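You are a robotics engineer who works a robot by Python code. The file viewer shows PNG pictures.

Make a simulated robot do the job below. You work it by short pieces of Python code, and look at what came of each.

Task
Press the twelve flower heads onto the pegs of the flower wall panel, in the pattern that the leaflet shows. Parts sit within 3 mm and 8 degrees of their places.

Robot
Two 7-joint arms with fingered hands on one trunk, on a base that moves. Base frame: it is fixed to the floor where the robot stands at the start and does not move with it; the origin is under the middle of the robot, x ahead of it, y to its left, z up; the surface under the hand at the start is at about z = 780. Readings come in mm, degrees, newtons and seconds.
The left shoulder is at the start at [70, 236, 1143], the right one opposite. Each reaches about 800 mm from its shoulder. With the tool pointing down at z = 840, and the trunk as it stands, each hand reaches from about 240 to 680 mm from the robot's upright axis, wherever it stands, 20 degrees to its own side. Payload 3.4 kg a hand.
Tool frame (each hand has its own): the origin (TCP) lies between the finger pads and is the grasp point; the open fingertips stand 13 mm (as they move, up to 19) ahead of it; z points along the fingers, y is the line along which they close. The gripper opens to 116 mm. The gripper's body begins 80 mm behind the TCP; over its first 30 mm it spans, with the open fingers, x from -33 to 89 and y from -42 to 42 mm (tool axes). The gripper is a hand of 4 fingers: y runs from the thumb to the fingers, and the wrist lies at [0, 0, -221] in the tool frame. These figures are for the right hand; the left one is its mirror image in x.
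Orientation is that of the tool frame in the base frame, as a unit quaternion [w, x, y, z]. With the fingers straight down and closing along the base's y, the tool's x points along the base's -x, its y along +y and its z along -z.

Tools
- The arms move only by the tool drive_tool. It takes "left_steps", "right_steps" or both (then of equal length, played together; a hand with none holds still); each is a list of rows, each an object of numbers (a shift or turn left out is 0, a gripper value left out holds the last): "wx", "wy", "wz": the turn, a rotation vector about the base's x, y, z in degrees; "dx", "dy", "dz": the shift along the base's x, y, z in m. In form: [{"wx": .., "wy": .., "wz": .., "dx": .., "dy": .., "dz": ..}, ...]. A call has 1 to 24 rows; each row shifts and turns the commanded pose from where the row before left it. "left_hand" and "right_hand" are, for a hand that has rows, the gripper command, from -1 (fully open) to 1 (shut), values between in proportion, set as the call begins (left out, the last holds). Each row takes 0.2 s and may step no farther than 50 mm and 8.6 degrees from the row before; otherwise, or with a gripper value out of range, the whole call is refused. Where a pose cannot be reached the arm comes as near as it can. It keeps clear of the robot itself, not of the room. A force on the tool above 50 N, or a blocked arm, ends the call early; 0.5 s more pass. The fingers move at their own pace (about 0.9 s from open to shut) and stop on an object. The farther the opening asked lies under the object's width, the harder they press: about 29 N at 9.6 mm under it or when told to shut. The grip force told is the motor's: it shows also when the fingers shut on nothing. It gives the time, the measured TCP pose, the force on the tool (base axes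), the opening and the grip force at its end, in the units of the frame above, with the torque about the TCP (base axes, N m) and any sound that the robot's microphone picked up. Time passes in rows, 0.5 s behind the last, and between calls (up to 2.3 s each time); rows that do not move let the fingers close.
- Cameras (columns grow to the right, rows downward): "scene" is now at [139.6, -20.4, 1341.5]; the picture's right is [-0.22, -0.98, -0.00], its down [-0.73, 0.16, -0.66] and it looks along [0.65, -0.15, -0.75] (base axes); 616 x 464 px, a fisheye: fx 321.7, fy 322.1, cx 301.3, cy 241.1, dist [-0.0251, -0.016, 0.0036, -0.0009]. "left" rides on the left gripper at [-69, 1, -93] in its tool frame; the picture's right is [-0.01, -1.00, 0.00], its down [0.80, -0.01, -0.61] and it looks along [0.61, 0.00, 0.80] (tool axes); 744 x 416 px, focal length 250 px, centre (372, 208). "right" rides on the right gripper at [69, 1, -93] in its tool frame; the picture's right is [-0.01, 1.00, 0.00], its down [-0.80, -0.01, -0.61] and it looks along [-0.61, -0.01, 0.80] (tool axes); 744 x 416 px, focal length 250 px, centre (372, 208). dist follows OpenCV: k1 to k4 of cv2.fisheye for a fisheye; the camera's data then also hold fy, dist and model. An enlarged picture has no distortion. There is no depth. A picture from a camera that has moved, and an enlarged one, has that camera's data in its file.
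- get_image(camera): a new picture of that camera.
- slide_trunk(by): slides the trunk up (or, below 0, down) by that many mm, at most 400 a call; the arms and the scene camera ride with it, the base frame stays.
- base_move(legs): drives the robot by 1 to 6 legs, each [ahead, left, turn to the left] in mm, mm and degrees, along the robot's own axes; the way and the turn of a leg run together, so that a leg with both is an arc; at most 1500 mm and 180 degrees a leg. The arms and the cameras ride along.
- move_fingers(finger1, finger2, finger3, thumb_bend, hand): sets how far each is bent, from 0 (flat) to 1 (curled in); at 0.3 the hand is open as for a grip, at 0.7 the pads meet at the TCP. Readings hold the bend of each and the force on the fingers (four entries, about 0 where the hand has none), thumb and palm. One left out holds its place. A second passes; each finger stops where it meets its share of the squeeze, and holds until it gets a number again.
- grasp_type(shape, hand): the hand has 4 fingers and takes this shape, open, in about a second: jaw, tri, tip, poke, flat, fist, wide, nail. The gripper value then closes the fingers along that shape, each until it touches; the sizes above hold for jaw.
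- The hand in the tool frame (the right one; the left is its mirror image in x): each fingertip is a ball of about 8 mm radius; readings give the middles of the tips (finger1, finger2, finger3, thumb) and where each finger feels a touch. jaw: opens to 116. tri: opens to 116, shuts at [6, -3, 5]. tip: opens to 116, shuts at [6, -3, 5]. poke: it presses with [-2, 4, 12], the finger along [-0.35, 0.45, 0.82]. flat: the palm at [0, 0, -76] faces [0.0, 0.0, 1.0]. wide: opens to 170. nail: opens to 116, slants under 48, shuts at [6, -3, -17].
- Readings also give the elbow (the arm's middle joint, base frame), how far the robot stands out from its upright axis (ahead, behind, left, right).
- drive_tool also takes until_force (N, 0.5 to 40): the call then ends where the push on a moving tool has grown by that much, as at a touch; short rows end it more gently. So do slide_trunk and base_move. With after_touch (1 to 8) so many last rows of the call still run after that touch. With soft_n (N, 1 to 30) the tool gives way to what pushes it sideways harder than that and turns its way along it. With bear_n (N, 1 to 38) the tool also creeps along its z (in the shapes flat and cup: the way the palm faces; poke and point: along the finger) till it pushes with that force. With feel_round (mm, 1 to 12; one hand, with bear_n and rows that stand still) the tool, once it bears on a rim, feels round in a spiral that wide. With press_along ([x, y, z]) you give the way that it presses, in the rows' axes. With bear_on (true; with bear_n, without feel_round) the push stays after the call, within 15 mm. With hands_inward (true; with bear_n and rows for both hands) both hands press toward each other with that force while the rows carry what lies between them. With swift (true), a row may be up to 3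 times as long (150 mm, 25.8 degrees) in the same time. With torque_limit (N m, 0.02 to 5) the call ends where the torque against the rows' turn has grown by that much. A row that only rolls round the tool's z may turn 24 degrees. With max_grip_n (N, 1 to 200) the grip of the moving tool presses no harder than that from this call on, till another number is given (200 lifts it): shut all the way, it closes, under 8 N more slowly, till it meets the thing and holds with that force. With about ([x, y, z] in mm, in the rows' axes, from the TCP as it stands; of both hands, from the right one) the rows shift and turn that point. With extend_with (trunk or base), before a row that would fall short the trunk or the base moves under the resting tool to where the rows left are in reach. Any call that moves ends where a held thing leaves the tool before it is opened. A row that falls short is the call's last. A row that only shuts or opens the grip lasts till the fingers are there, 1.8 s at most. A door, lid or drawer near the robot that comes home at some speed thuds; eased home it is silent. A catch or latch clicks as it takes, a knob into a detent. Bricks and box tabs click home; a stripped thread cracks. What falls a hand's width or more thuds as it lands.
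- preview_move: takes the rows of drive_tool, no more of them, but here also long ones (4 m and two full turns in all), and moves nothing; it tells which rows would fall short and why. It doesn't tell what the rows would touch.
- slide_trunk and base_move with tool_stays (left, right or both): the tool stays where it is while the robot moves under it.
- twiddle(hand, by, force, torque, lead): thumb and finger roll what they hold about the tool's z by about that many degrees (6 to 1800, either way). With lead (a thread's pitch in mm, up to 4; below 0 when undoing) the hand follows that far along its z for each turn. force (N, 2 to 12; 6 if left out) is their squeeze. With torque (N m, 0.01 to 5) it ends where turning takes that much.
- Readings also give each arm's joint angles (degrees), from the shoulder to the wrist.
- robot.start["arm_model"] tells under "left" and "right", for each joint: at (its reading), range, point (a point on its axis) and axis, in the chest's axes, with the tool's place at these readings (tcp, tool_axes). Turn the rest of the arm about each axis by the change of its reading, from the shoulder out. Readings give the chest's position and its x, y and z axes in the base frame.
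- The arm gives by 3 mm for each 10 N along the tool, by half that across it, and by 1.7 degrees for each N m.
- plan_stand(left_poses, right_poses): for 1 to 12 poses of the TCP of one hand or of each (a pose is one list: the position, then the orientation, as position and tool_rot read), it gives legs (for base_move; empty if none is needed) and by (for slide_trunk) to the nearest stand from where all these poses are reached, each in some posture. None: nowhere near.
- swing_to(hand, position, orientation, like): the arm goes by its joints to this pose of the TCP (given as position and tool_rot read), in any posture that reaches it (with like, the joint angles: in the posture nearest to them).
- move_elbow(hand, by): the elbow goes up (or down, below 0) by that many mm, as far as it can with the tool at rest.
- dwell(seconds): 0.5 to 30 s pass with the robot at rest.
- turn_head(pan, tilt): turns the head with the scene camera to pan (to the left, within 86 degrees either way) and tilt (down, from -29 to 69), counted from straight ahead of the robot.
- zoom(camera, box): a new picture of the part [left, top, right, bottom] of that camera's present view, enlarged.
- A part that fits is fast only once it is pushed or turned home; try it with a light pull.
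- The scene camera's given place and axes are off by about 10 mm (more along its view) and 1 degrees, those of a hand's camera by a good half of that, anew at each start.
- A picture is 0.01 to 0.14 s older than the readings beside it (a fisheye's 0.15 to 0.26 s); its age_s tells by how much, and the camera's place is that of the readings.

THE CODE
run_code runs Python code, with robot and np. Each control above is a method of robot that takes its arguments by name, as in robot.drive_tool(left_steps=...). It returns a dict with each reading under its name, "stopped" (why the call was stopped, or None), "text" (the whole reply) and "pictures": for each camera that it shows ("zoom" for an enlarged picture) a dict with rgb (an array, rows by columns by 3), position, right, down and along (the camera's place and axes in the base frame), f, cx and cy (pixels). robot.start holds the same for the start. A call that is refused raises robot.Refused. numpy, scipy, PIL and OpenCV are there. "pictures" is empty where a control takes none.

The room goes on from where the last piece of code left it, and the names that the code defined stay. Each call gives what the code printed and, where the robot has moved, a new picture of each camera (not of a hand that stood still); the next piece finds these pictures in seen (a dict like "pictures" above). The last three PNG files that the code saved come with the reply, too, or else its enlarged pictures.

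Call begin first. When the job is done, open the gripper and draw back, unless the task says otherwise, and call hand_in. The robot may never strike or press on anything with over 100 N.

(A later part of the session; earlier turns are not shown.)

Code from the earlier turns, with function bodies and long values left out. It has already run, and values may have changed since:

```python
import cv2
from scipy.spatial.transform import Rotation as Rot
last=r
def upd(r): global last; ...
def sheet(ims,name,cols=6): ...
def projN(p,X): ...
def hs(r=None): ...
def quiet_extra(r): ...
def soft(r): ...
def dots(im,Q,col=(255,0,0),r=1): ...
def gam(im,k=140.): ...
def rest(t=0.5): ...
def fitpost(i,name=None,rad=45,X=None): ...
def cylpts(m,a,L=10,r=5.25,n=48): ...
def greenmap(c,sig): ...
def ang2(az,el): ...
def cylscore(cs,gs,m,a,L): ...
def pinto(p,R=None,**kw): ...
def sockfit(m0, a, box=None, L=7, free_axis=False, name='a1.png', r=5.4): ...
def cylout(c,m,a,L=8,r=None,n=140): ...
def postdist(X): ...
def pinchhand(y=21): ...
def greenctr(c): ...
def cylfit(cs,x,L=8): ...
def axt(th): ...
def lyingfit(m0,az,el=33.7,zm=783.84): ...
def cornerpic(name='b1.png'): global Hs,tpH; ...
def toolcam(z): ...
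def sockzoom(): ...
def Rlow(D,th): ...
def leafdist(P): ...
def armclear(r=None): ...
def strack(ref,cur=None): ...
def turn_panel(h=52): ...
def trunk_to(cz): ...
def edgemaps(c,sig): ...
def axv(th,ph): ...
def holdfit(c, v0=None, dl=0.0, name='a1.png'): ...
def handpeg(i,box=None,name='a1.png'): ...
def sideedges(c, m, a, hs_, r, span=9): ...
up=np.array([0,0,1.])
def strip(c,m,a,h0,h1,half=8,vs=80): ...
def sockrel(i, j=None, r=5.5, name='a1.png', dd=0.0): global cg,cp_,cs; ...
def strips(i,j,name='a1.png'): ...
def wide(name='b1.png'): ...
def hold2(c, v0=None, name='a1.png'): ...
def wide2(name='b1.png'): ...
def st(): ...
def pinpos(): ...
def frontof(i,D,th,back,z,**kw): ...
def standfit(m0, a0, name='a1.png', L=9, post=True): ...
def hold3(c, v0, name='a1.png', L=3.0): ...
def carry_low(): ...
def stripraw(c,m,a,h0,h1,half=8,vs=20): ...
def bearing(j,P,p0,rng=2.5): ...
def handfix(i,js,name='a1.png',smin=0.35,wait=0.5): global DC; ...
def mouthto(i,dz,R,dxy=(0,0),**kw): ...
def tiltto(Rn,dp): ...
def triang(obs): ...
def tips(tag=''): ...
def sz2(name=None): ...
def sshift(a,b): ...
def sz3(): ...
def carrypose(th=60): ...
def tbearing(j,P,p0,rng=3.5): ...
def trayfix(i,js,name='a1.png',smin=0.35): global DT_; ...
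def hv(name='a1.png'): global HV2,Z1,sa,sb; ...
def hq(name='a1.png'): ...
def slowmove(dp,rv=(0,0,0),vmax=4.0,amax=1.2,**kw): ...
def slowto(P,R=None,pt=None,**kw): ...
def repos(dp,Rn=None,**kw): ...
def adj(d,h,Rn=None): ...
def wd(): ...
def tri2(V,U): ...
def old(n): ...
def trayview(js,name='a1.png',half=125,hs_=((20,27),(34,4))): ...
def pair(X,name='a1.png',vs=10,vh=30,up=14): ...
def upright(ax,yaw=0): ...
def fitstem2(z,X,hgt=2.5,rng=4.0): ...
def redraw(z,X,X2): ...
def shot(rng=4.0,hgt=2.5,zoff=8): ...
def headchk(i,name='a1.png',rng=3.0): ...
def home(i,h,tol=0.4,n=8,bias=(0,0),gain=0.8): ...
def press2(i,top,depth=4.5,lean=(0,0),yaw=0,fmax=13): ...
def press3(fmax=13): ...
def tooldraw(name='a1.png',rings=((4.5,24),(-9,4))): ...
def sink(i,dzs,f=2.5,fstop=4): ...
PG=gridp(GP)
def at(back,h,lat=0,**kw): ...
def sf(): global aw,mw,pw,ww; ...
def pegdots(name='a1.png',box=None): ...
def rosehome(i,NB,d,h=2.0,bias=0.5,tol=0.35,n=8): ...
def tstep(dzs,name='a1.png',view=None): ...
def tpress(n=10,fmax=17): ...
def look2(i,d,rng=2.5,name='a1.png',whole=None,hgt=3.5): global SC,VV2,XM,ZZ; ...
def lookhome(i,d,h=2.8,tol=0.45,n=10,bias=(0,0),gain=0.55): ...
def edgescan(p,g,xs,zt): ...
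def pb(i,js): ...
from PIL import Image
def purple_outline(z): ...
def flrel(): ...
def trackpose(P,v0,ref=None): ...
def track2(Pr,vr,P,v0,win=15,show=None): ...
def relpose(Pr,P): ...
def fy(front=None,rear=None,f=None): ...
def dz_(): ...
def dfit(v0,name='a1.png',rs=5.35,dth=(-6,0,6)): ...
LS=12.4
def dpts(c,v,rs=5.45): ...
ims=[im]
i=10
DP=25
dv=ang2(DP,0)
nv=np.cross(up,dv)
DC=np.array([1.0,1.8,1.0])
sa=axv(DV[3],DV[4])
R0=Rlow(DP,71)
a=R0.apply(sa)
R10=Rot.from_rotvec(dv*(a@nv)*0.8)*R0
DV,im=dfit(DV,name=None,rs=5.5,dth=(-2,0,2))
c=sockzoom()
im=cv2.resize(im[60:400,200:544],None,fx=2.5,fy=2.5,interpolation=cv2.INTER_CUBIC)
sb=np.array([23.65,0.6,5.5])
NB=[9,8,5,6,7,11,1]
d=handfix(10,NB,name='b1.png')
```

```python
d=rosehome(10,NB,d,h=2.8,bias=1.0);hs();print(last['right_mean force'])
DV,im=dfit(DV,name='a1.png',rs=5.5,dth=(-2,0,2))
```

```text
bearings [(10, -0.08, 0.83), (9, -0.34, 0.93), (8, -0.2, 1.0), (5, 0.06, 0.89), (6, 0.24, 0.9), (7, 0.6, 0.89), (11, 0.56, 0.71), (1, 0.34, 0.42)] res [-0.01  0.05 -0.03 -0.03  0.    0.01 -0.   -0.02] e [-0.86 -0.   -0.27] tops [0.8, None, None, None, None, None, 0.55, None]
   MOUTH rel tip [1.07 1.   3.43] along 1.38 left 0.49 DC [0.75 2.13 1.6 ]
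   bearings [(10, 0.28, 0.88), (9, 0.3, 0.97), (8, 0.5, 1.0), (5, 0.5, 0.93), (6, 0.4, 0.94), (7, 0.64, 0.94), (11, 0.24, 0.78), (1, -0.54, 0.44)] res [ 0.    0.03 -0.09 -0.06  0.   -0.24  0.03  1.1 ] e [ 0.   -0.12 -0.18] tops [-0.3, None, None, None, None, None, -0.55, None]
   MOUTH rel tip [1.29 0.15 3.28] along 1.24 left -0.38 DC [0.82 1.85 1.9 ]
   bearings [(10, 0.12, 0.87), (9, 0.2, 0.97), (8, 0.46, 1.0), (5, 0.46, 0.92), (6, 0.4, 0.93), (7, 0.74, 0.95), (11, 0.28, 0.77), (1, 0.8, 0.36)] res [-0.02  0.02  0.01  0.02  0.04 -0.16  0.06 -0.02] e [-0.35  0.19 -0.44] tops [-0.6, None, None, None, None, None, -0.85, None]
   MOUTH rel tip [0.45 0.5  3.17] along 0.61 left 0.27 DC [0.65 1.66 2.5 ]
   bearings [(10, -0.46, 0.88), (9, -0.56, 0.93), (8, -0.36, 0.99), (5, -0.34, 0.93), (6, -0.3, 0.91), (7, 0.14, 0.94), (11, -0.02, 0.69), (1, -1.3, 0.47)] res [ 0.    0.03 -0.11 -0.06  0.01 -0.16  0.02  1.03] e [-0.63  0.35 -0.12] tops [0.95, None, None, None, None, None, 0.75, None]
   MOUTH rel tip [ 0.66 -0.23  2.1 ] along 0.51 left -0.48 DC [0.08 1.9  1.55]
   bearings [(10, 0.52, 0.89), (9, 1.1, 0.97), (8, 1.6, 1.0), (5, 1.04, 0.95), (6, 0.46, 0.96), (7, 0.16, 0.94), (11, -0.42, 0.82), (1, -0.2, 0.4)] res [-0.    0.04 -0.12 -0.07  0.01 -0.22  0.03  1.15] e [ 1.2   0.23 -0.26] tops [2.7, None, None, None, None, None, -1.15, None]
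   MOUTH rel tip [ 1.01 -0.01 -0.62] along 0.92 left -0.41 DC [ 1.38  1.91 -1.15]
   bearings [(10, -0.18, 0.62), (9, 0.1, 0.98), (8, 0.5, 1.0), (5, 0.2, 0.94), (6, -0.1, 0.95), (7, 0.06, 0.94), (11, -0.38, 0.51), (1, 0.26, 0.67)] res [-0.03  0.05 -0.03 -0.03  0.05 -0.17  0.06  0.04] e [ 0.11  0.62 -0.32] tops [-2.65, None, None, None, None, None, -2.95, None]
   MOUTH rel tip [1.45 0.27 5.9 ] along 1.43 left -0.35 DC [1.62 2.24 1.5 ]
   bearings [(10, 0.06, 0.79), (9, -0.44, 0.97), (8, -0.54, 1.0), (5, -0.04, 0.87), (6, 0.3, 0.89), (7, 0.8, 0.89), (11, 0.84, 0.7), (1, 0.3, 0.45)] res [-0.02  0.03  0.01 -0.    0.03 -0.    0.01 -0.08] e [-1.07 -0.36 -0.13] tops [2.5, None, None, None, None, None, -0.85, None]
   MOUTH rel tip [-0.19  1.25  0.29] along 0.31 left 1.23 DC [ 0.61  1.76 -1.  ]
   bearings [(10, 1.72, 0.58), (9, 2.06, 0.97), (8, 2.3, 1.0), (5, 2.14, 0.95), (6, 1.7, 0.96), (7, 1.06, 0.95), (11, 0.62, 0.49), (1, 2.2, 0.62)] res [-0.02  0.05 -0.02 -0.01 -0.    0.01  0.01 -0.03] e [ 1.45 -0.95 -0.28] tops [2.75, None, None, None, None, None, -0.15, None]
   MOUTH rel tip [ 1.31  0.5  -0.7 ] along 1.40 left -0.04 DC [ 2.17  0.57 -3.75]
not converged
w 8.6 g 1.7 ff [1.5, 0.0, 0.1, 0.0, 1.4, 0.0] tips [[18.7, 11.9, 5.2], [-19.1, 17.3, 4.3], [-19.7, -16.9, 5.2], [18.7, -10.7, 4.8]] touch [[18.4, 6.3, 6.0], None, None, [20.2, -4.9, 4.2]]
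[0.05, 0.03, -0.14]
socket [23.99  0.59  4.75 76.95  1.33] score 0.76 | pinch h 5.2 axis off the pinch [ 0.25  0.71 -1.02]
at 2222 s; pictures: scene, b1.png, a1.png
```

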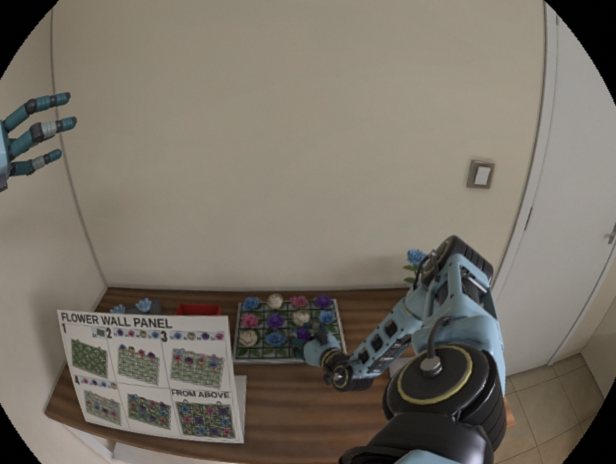

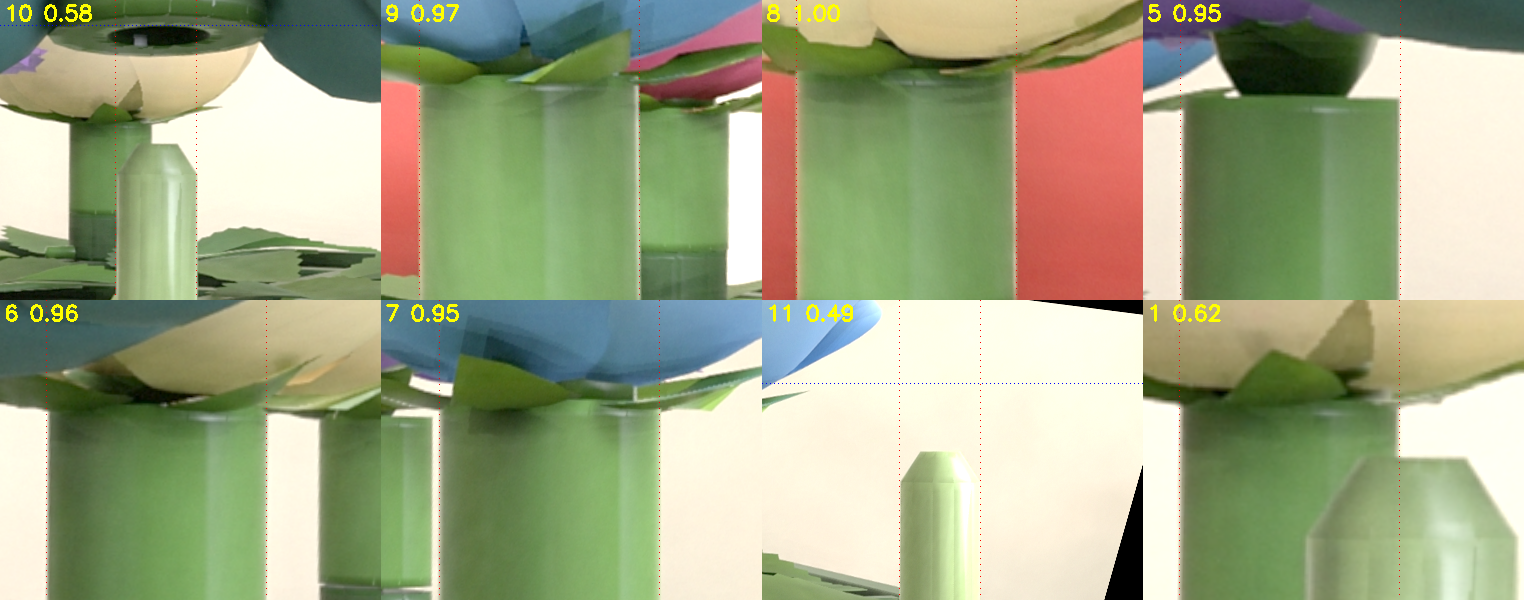

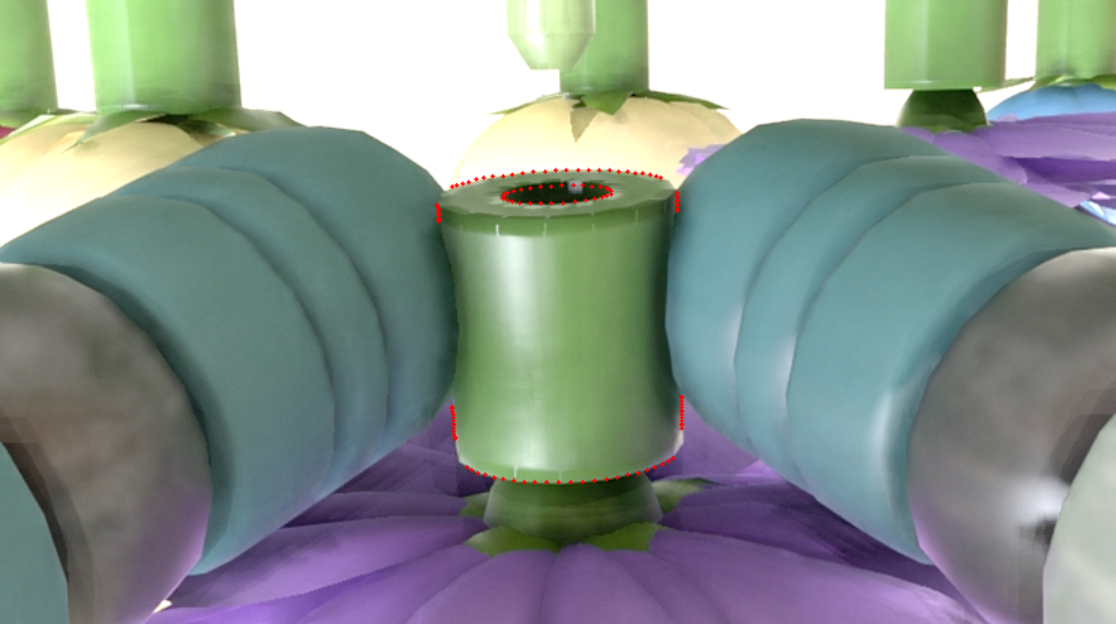

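```python
DC[2]=2.2
def dz2(): return gam(robot.zoom(camera='right',box=[320,110,412,161.4])['pictures']['zoom']['rgb'],110.)
ims=[]
for dz in(-4.2,-1.0,-0.9,-0.9):
    soft(upd(robot.slide_trunk(by=dz)));r=rest();print(dz,r['right_mean force'],r['right_finger forces'],quiet_extra(r));DV,im=dfit(DV,name=None,rs=5.5,dth=(-2,0,2));ims.append(dz2())
    if r['right_mean force'][2]>1.0 or abs(DV[3]-76.9)>2.2 or r['right_finger forces'][0]<1:break
sheet(ims,'a1.png',2)
```

```text
-4.2 [-0.14, 0.36, 0.04] [1.4, 0.0, 0.0, 0.1, 1.5, 0.1] []
socket [24.04  0.59  4.66 76.68  1.27] score 0.76 | pinch h 5.2 axis off the pinch [ 0.28  0.71 -1.14]
-1.0 [0.28, -0.41, -0.07] [1.5, 0.0, 0.1, 0.0, 1.3, 0.0] []
socket [24.04  0.6   4.67 76.81  1.26] score 0.75 | pinch h 5.2 axis off the pinch [ 0.28  0.71 -1.12]
-0.9 [0.41, -0.14, 0.08] [1.5, 0.1, 0.1, 0.1, 1.5, 0.1] []
socket [24.03  0.59  4.68 76.73  1.28] score 0.74 | pinch h 5.2 axis off the pinch [ 0.28  0.71 -1.11]
-0.9 [0.06, 0.04, 0.36] [1.3, 0.0, 0.3, 0.0, 0.8, 0.1] []
socket [23.74  0.36  4.34 78.24  1.75] score 0.71 | pinch h 4.9 axis off the pinch [ 0.28  0.51 -1.25]
at 2226 s; pictures: scene, right, left, a1.png
```

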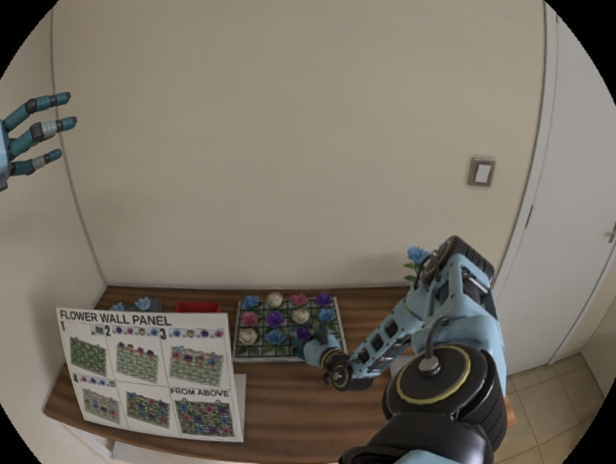

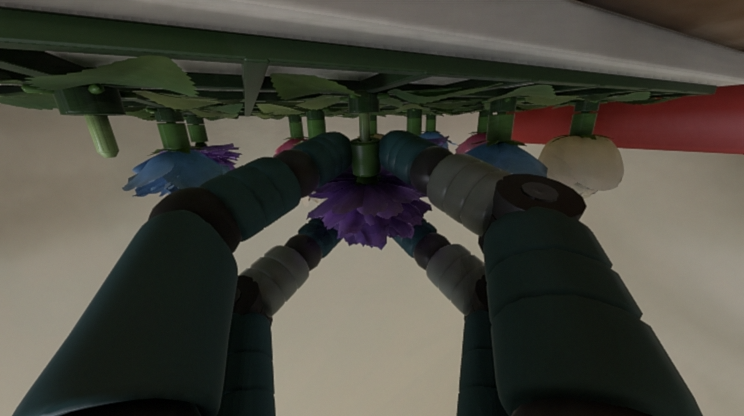

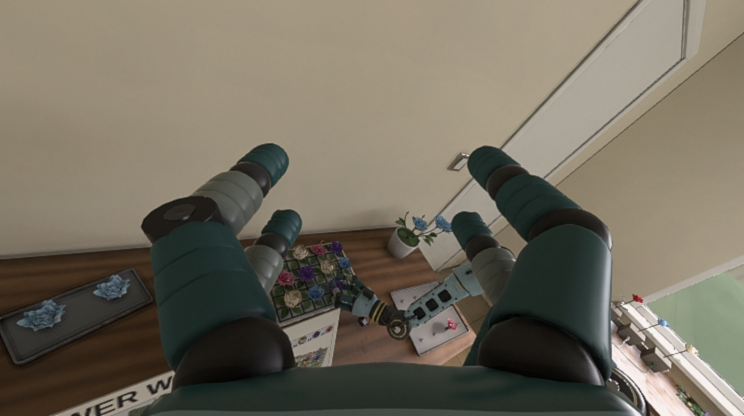

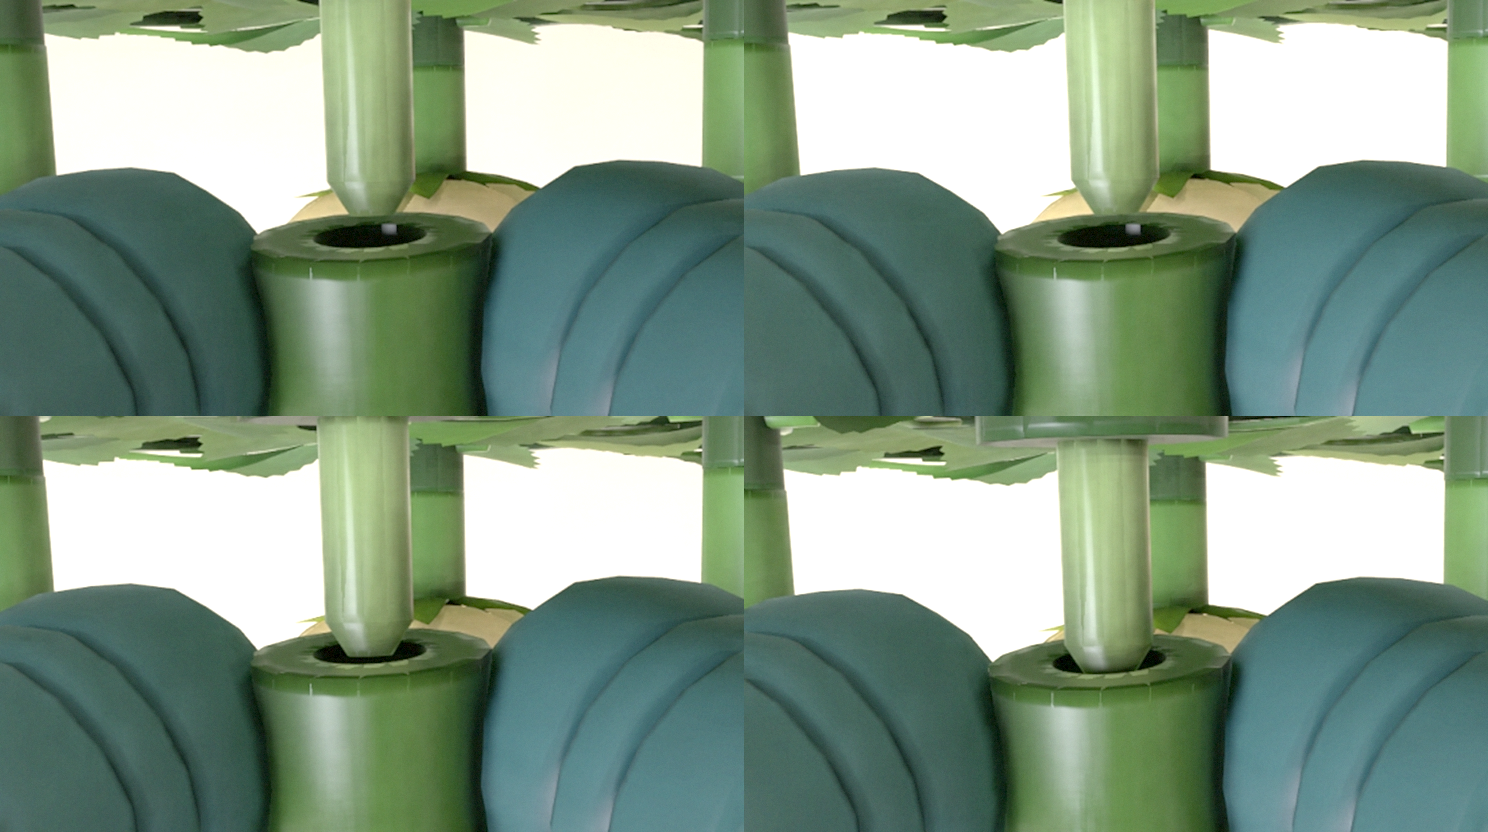

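```python
soft(upd(robot.slide_trunk(by=3.0)));rest();hs();ims=[dz2()];DV,im=dfit(DV,name=None,rs=5.5,dth=(-2,0,2))
fy(9.8);rest();hs();DV,im=dfit(DV,name='b1.png',rs=5.5,dth=(-2,0,2));ims.append(dz2())
def hf(i,NB):
    z=DC[2];d=handfix(i,NB,name='c1.png');DC[2]=z;return d
sb=DV[:3]+[-0.39,0,0.83];d=hf(10,[9,8,5,6,7,11]);sheet(ims,'a1.png',2)
```

```text
w 8.0 g 1.9 ff [1.8, 0.0, 0.1, 0.1, 1.7, 0.0] tips [[18.7, 11.9, 5.2], [-19.1, 17.3, 4.3], [-19.7, -16.9, 5.2], [18.6, -11.6, 5.6]] touch [[18.3, 5.4, 4.5], None, None, [18.9, -3.5, 4.6]]
socket [23.95  0.81  4.66 77.29  1.23] score 0.75 | pinch h 5.1 axis off the pinch [ 0.26  0.92 -1.07]
w 8.4 g 1.4 ff [1.6, 0.0, 0.2, 0.1, 1.5, 0.0] tips [[18.7, 11.9, 5.2], [-19.1, 17.3, 4.3], [-19.7, -16.9, 5.2], [18.4, -12.1, 5.3]] touch [[17.9, 4.2, 5.0], None, None, [18.7, -4.8, 4.9]]
w 8.4 g 1.5 ff [1.7, 0.0, 0.2, 0.0, 1.5, 0.0] tips [[18.7, 11.9, 5.2], [-19.1, 17.3, 4.3], [-19.7, -16.9, 5.2], [18.4, -12.1, 5.3]] touch [[17.7, 5.4, 5.4], None, None, [18.5, -4.8, 4.6]]
socket [23.96  0.24  4.49 77.78  1.89] score 0.76 | pinch h 5.1 axis off the pinch [ 0.27  0.41 -1.19]
   bearings [(10, -1.08, 0.36), (5, -0.7, 0.41), (7, -1.3, 0.97)] res [ 0.01 -0.02  0.  ] e [ 0.34  1.54 -0.18] tops [2.95, None, None]
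   MOUTH rel tip [ 4.17 -0.87 -0.76] along 3.38 left -2.60 DC [ 2.58  1.95 -0.75]
at 2230 s; pictures: scene, b1.png, c1.png, a1.png
```

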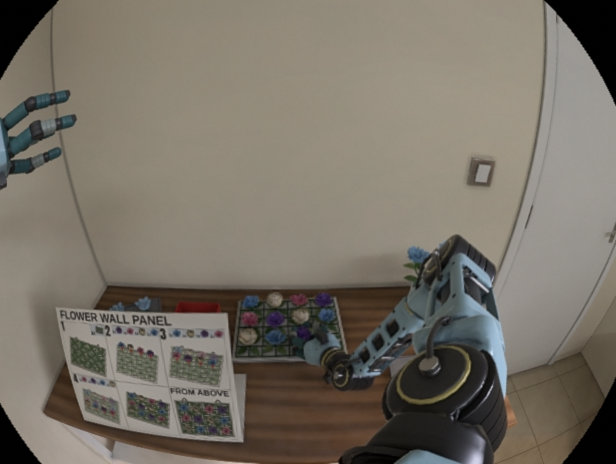

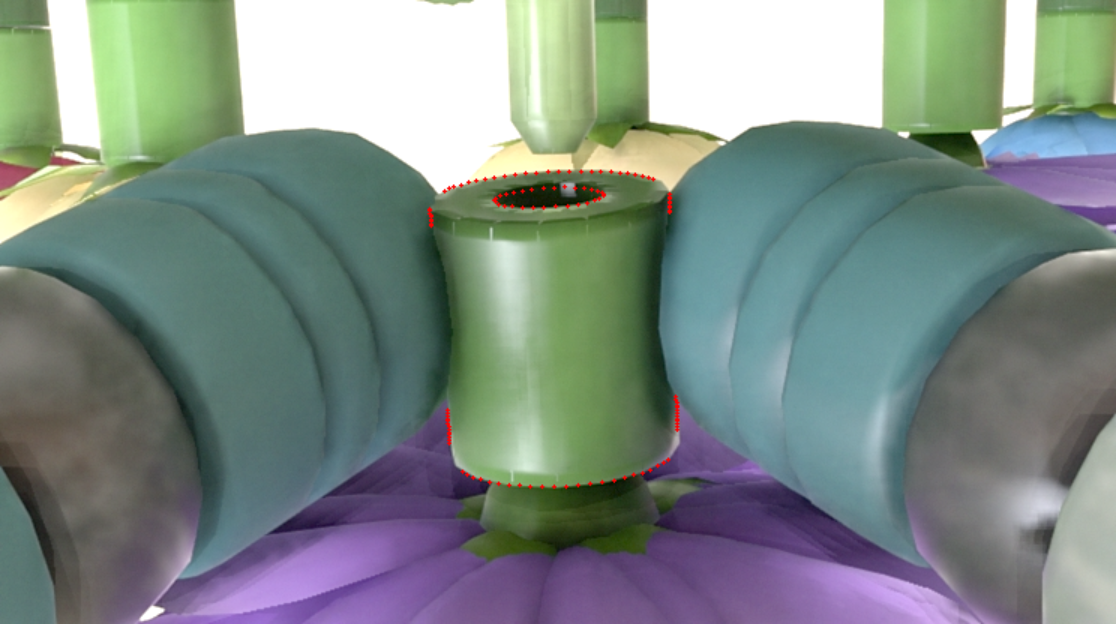

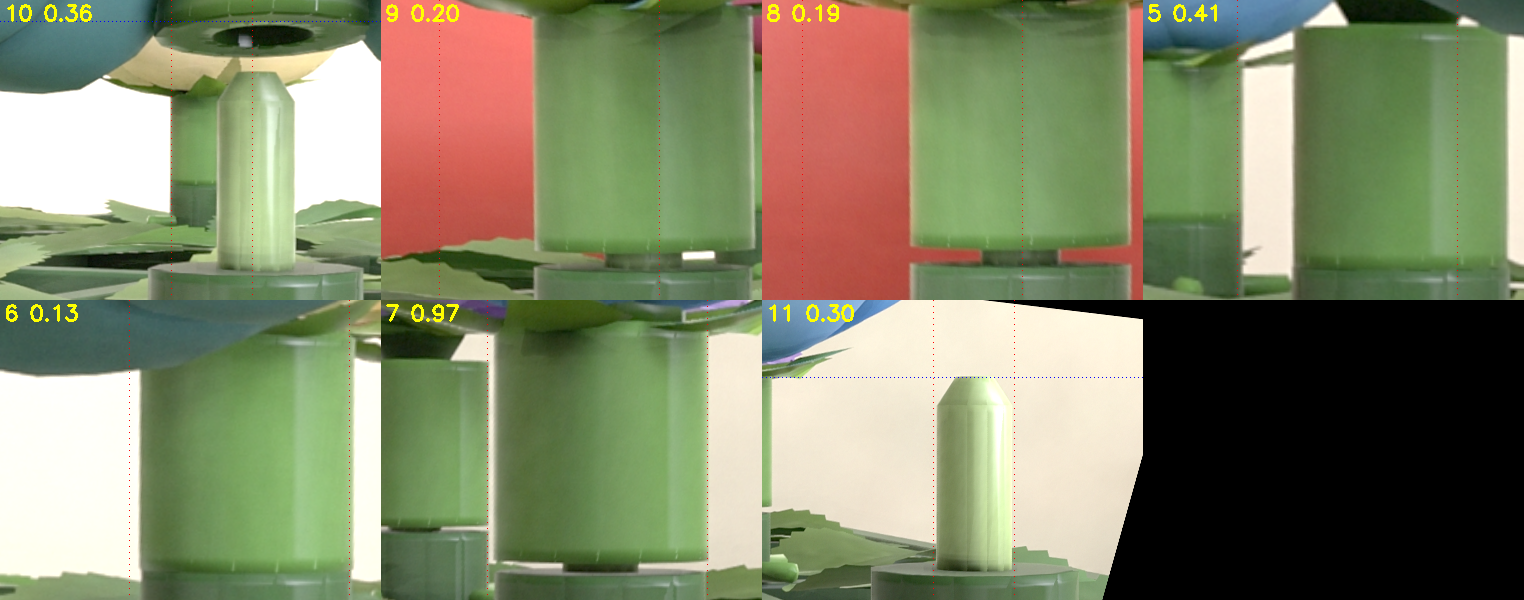

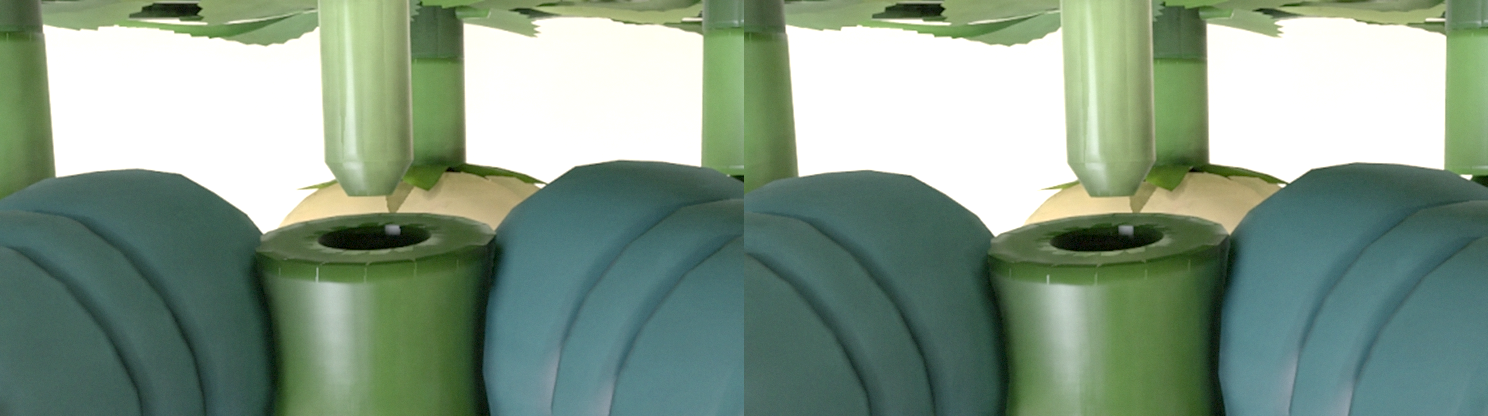

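```python
bearing.__defaults__=(3.6,)
NB=[9,8,5,6,7,11]
def hf(i,NB):
    z=DC[2];d=handfix(i,NB,name='c1.png',wait=0,smin=0.6);DC[2]=z;return d
DC=np.array([1.0,2.6,2.2]);d=hf(10,NB);d=hf(10,NB)
```

```text
bearings [(10, -0.92, 0.84), (9, -1.46, 0.97), (8, -1.44, 1.0), (5, -1.0, 0.88), (6, -0.54, 0.85), (7, 0.5, 0.96)] res [-0.01 -0.   -0.04  0.02  0.1  -0.07] e [-2.    0.36 -0.24] tops [0.45, None, None, None, None, None]
   MOUTH rel tip [ 0.7  -0.08  1.74] along 0.60 left -0.36 DC [-0.9   2.76  1.75]
   bearings [(10, -0.02, 0.88), (9, 0.1, 0.97), (8, 0.34, 1.0), (5, 0.2, 0.94), (6, 0.06, 0.94), (7, 0.26, 0.93), (11, -0.12, 0.79)] res [-0.03  0.04 -0.    0.01  0.03 -0.17  0.06] e [-0.01  0.31 -0.24] tops [0.5, None, None, None, None, None, 0.3]
   MOUTH rel tip [ 0.79 -0.01  1.69] along 0.72 left -0.33 DC [-0.81  2.85  1.7 ]
at 2230 s; pictures: c1.png
```

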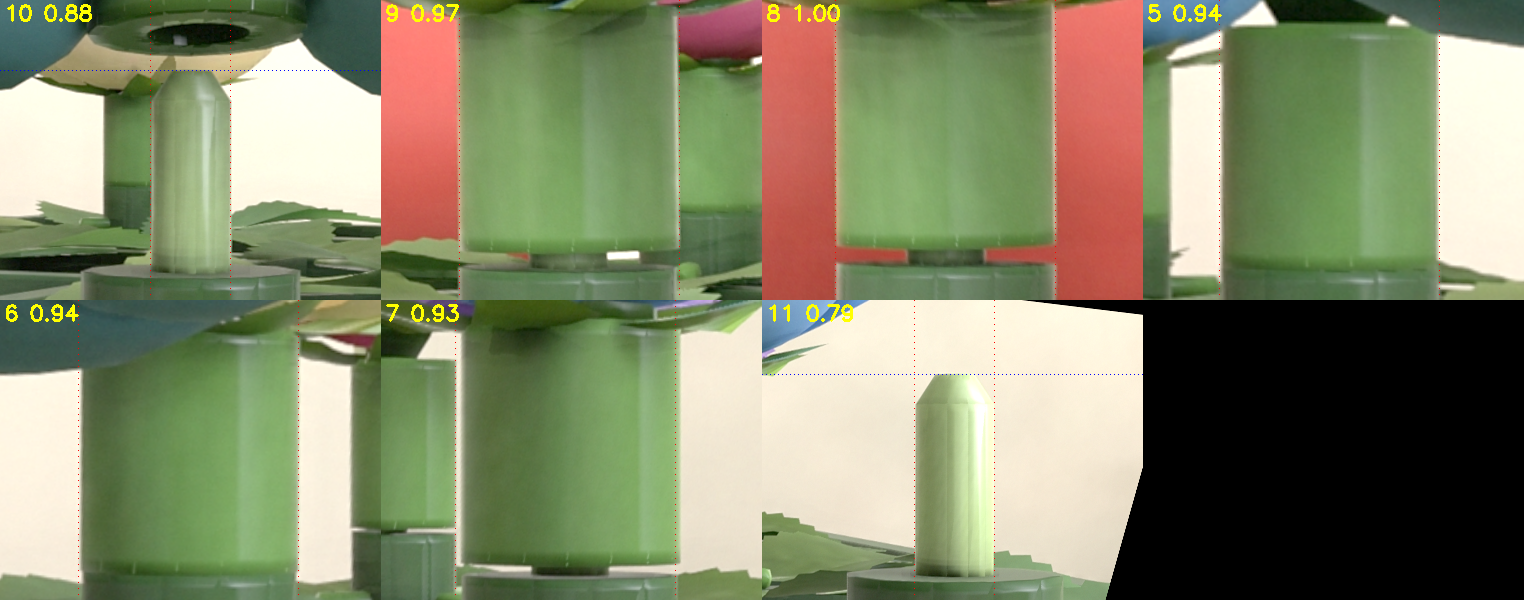

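```python
soft(upd(robot.slide_trunk(by=2.0)))
for k in range(7):
    e=np.array([d[0],d[1],0])-0.1*dv
    if k and abs(e@dv)<0.3 and abs(e@nv)<0.33:break
    slowmove(-0.8*e,vmax=1.0);rest();DC[:2]=[0.7,2.1];hf(10,NB);d=hf(10,NB);print('---')
hs();DV,im=dfit(DV,name='a1.png',rs=5.5,dth=(-2,0,2))
```

```text
bearings [(10, 0.06, 0.88), (9, 0.2, 0.97), (8, 0.5, 1.0), (5, 0.4, 0.94), (6, 0.24, 0.94), (7, 0.24, 0.92), (11, 0.02, 0.79)] res [-0.01  0.05 -0.02 -0.04 -0.01 -0.01  0.02] e [ 0.    0.25 -0.3 ] tops [-0.15, None, None, None, None, None, -0.35]
   MOUTH rel tip [0.4  0.6  3.45] along 0.60 left 0.39 DC [0.82 2.09 2.35]
   bearings [(10, 0.02, 0.87), (9, 0.1, 0.97), (8, 0.4, 1.0), (5, 0.3, 0.93), (6, 0.2, 0.94), (7, 0.26, 0.92), (11, 0.08, 0.79)] res [-0.01  0.05 -0.05 -0.02  0.   -0.01  0.01] e [-0.12  0.23 -0.28] tops [-0.15, None, None, None, None, None, -0.35]
   MOUTH rel tip [0.39 0.58 3.45] along 0.59 left 0.38 DC [0.81 2.08 2.35]
---
   bearings [(10, 0.08, 0.87), (9, 0.24, 0.97), (8, 0.56, 1.0), (5, 0.44, 0.93), (6, 0.26, 0.94), (7, 0.26, 0.92), (11, 0.04, 0.78)] res [-0.01  0.05 -0.03 -0.04  0.01 -0.01  0.01] e [ 0.02  0.26 -0.32] tops [-0.15, None, None, None, None, None, -0.35]
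   MOUTH rel tip [0.42 0.59 3.46] along 0.62 left 0.37 DC [0.84 2.08 2.35]
   bearings [(10, 0.02, 0.87), (9, 0.1, 0.97), (8, 0.4, 1.0), (5, 0.34, 0.93), (6, 0.2, 0.94), (7, 0.26, 0.92), (11, 0.08, 0.8)] res [-0.01  0.06 -0.04 -0.05  0.01 -0.    0.01] e [-0.12  0.24 -0.29] tops [-0.15, None, None, None, None, None, -0.35]
   MOUTH rel tip [0.41 0.57 3.46] along 0.61 left 0.36 DC [0.84 2.06 2.35]
---
   bearings [(10, 0.16, 0.88), (9, 0.3, 0.94), (8, 0.6, 1.0), (5, 0.44, 0.94), (6, 0.24, 0.95), (7, 0.36, 0.94), (11, -0.02, 0.79)] res [-0.04  0.05 -0.02 -0.    0.05 -0.13  0.05] e [ 0.11  0.21 -0.29] tops [0.35, None, None, None, None, None, 0.1]
   MOUTH rel tip [ 0.52 -0.27  3.32] along 0.37 left -0.46 DC [0.92 2.06 1.85]
   bearings [(10, 0.02, 0.89), (9, 0.1, 0.94), (8, 0.34, 1.0), (5, 0.26, 0.94), (6, 0.14, 0.94), (7, 0.36, 0.95), (11, 0.02, 0.76)] res [-0.03  0.04 -0.01 -0.    0.04 -0.13  0.05] e [-0.12  0.24 -0.28] tops [0.35, None, None, None, None, None, 0.1]
   MOUTH rel tip [ 0.5  -0.26  3.32] along 0.35 left -0.45 DC [0.91 2.06 1.85]
---
   bearings [(10, 1.62, 0.86), (9, 1.66, 0.92), (8, 1.86, 0.95), (5, 2.0, 0.92), (6, 1.8, 0.95), (7, 1.7, 0.92), (11, 1.18, 0.84)] res [-0.02  0.03 -0.04  0.01  0.05 -0.08  0.03] e [ 0.54 -1.05 -0.43] tops [1.15, None, None, None, None, None, 0.95]
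   MOUTH rel tip [-0.26 -0.97  3.28] along -0.62 left -0.79 DC [1.41 0.66 1.05]
   bearings [(10, 0.02, 0.86), (9, 0.2, 0.91), (8, 0.54, 0.96), (5, 0.4, 0.94), (6, 0.24, 0.94), (7, 0.4, 0.91), (11, 0.04, 0.74)] res [-0.02  0.03 -0.02 -0.    0.03 -0.09  0.03] e [-0.13  0.36 -0.4 ] tops [1.15, None, None, None, None, None, 0.95]
   MOUTH rel tip [-0.24 -0.96  3.28] along -0.61 left -0.78 DC [1.44 0.66 1.05]
---
   bearings [(10, 0.48, 0.78), (9, 0.6, 0.83), (8, 0.9, 0.94), (5, 0.8, 0.92), (6, 0.66, 0.94), (7, 0.6, 0.91), (11, 0.36, 0.78)] res [-0.01  0.04 -0.07  0.    0.01  0.   -0.01] e [ 0.15 -0.11 -0.33] tops [1.85, None, None, None, None, None, 1.65]
   MOUTH rel tip [-0.18  0.61  3.32] along 0.07 left 0.63 DC [0.98 1.7  0.35]
   bearings [(10, 0.02, 0.79), (9, 0.14, 0.82), (8, 0.5, 0.94), (5, 0.34, 0.91), (6, 0.2, 0.94), (7, 0.26, 0.89), (11, 0.08, 0.76)] res [-0.01  0.05 -0.08 -0.01  0.03  0.   -0.01] e [-0.1   0.28 -0.32] tops [1.85, None, None, None, None, None, 1.65]
   MOUTH rel tip [-0.16  0.6   3.32] along 0.09 left 0.62 DC [1.01 1.69 0.35]
---
   bearings [(10, 1.16, 0.84), (9, 1.2, 0.9), (8, 1.26, 0.99), (5, 1.34, 0.93), (6, 1.16, 0.95), (7, 1.1, 0.93), (11, 0.64, 0.83)] res [-0.03  0.02  0.01  0.01  0.04 -0.15  0.06] e [ 0.59 -0.77 -0.2 ] tops [1.15, None, None, None, None, None, 0.95]
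   MOUTH rel tip [ 0.02 -0.22  3.16] along -0.07 left -0.21 DC [1.37 1.16 1.05]
   bearings [(10, 0.02, 0.85), (9, 0.1, 0.9), (8, 0.24, 0.99), (5, 0.2, 0.93), (6, 0.1, 0.94), (7, 0.3, 0.95), (11, -0.02, 0.78)] res [-0.02  0.01  0.02 -0.    0.03 -0.14  0.06] e [-0.07  0.19 -0.2 ] tops [1.15, None, None, None, None, None, 0.95]
   MOUTH rel tip [ 0.03 -0.21  3.16] along -0.05 left -0.20 DC [1.38 1.16 1.05]
---
w 8.4 g 1.8 ff [1.6, 0.0, 0.2, 0.0, 1.4, 0.1] tips [[18.7, 11.9, 5.2], [-19.1, 17.3, 4.3], [-19.7, -16.9, 5.2], [18.4, -12.1, 5.3]] touch [[17.7, 4.9, 4.8], None, None, [18.9, -4.3, 5.4]]
socket [23.98  0.24  4.45 77.77  1.98] score 0.75 | pinch h 5.1 axis off the pinch [ 0.28  0.41 -1.23]
at 2237 s; pictures: scene, c1.png, a1.png
```

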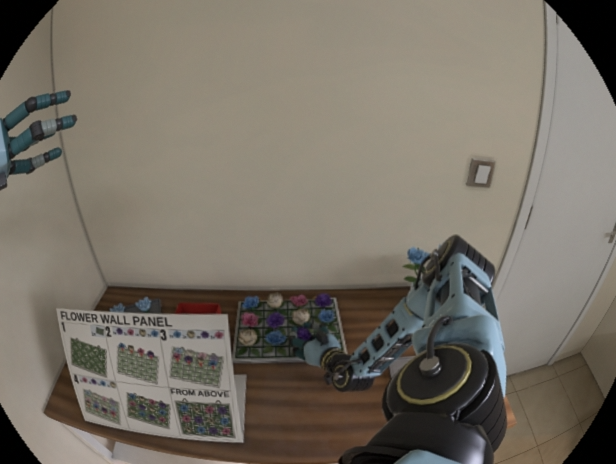

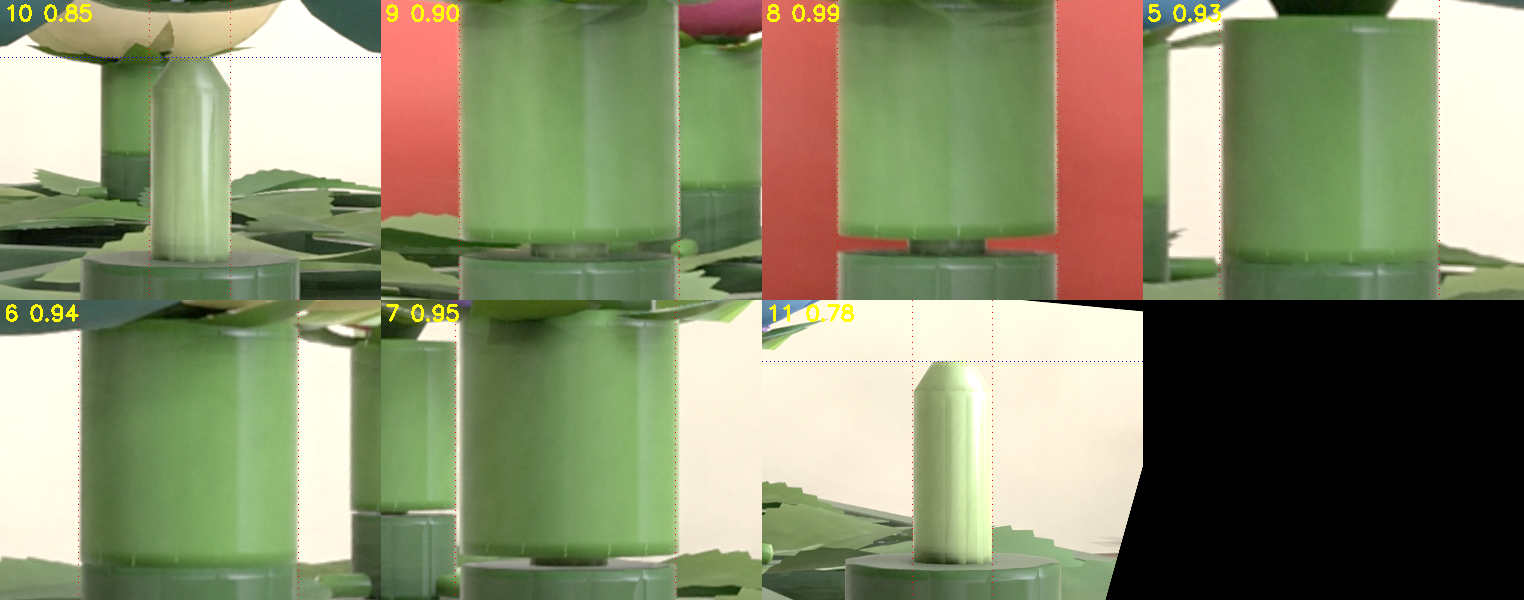

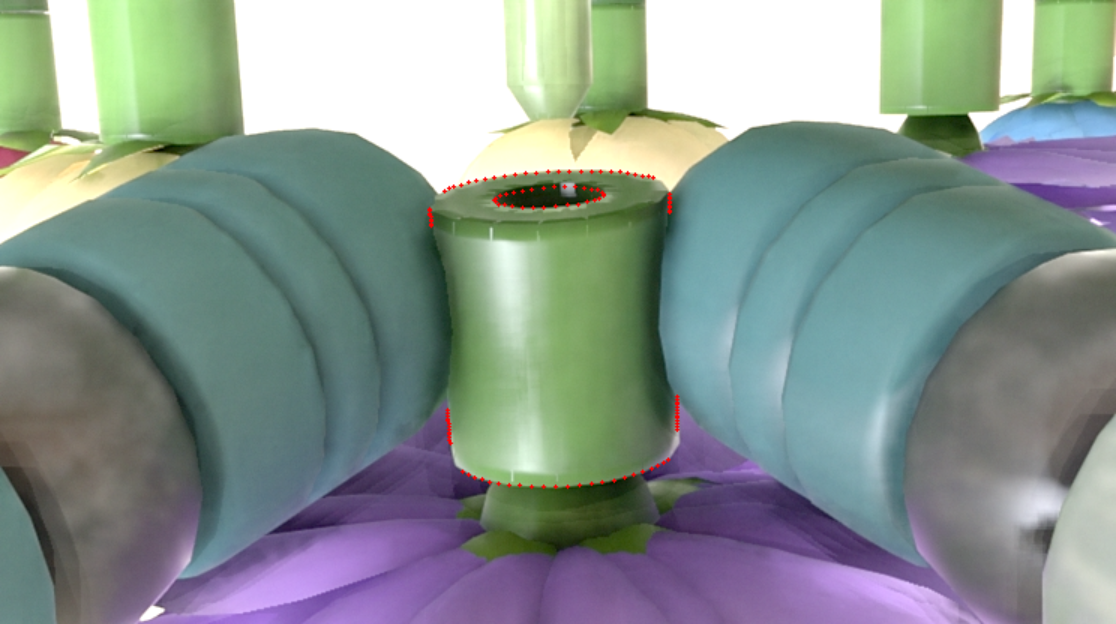

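```python
ims=[]
for dz in(-3.2,-1.0,-1.0,-1.0):
    soft(upd(robot.slide_trunk(by=dz)));r=rest();print(dz,r['right_mean force'],r['right_finger forces'],quiet_extra(r));DV,im=dfit(DV,name=None,rs=5.5,dth=(-2,0,2));ims.append(dz2())
    if r['right_mean force'][2]>1.8 or DV[3]>79.3 or r['right_finger forces'][4]<0.9 or r['right_finger forces'][0]<0.9:break
sheet(ims,'a1.png',2)
```

```text
-3.2 [0.01, 0.0, -0.07] [1.6, 0.1, 0.3, 0.1, 1.4, 0.0] []
socket [24.02  0.24  4.39 77.63  1.93] score 0.75 | pinch h 5.1 axis off the pinch [ 0.3   0.41 -1.31]
-1.0 [-0.16, 0.38, -0.07] [1.6, 0.0, 0.1, 0.1, 1.5, 0.0] []
socket [23.99  0.23  4.43 77.5   1.93] score 0.73 | pinch h 5.1 axis off the pinch [ 0.3   0.41 -1.28]
-1.0 [1.04, 0.22, 0.72] [1.7, 0.0, 0.8, 0.0, 1.4, 0.0] []
socket [23.4   0.4   5.8  74.67  1.63] score 0.68 | pinch h 4.8 axis off the pinch [ 0.04  0.53 -0.08]
-1.0 [0.59, 0.32, 1.4] [1.6, 0.0, 1.0, 0.1, 1.4, 0.1] []
socket [23.4   0.29  5.29 76.28  2.16] score 0.65 | pinch h 4.7 axis off the pinch [ 0.12  0.47 -0.43]
at 2242 s; pictures: scene, right, left, a1.png
```

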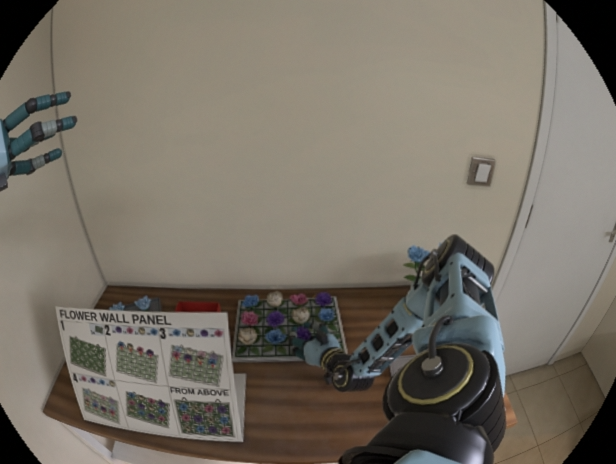

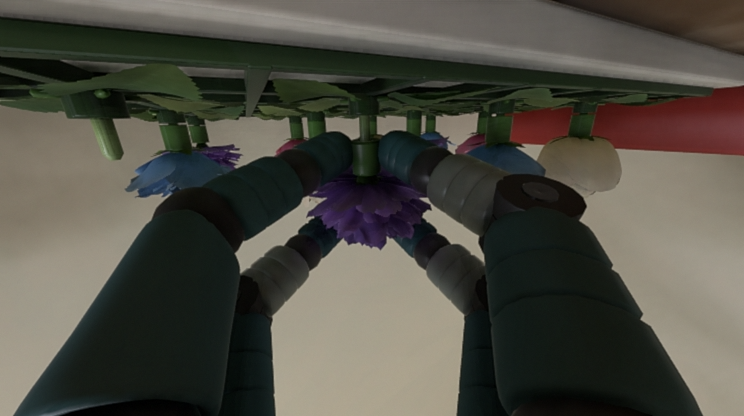

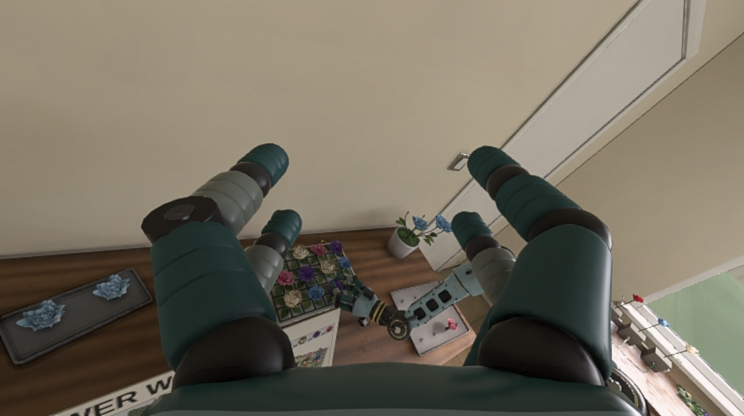

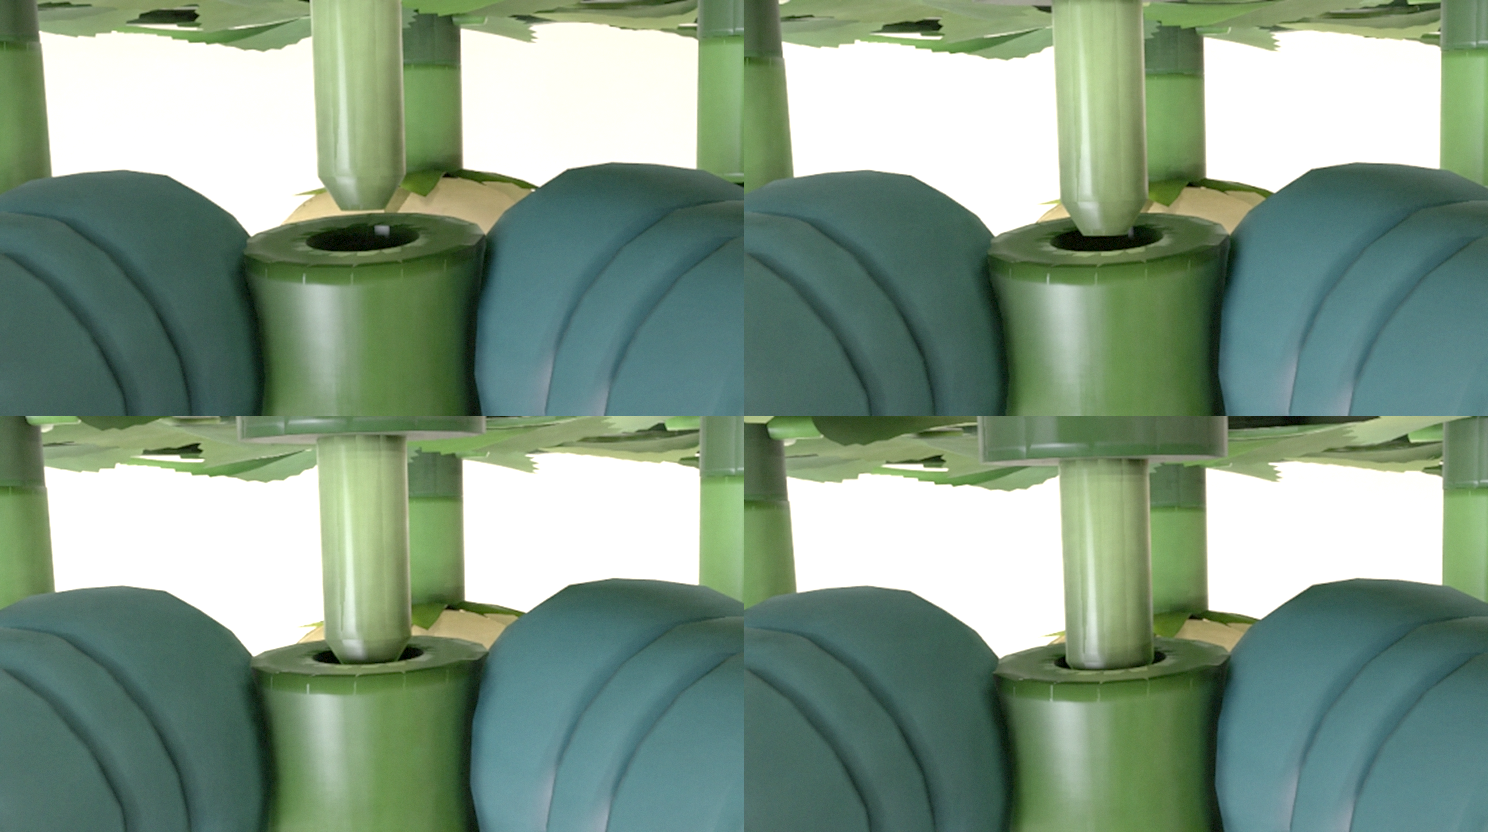

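```python
ims=[]
for dz in(-1.0,-1.0,-1.0,-1.0):
    soft(upd(robot.slide_trunk(by=dz)));r=rest();print(dz,r['right_mean force'],r['right_finger forces'],r['right_ft_torque'],quiet_extra(r));DV,im=dfit(DV,name=None,rs=5.5,dth=(-2,0,2));ims.append(dz2())
    hh=(np.array([18.7,0,4.6])-DV[:3])@axv(DV[3],DV[4])
    if r['right_mean force'][2]>4.0 or DV[3]>79.5 or hh<3.6 or r['right_finger forces'][4]<0.8 or r['right_finger forces'][0]<0.8:break
sheet(ims,'a1.png',2)
```

```text
-1.0 [1.04, -0.03, 2.03] [1.6, 0.1, 1.0, 0.0, 2.2, 0.1] [-0.01, -0.05, 0.02] []
socket [22.87  0.37  5.71 74.29  2.21] score 0.60 | pinch h 4.3 axis off the pinch [ 0.04  0.53 -0.06]
-1.0 [1.24, -0.79, 2.52] [1.8, 0.1, 1.2, 0.0, 2.3, 0.0] [-0.01, -0.02, -0.04] []
socket [23.06  0.56  4.97 75.45  2.15] score 0.59 | pinch h 4.3 axis off the pinch [ 0.21  0.73 -0.71]
-1.0 [2.43, -0.89, 3.6] [1.5, 0.2, 1.9, 0.0, 2.8, 0.0] [-0.04, -0.07, 0.03] []
socket [22.72  0.47  5.09 75.36  2.02] score 0.58 | pinch h 4.0 axis off the pinch [ 0.16  0.61 -0.52]
-1.0 [0.7, -1.29, 3.42] [1.9, 0.4, 2.0, 0.1, 2.3, 0.0] [-0.02, -0.01, -0.02] []
socket [22.57  0.56  4.5  76.06  1.66] score 0.61 | pinch h 3.7 axis off the pinch [ 0.27  0.67 -0.99]
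at 2247 s; pictures: scene, right, left, a1.png
```

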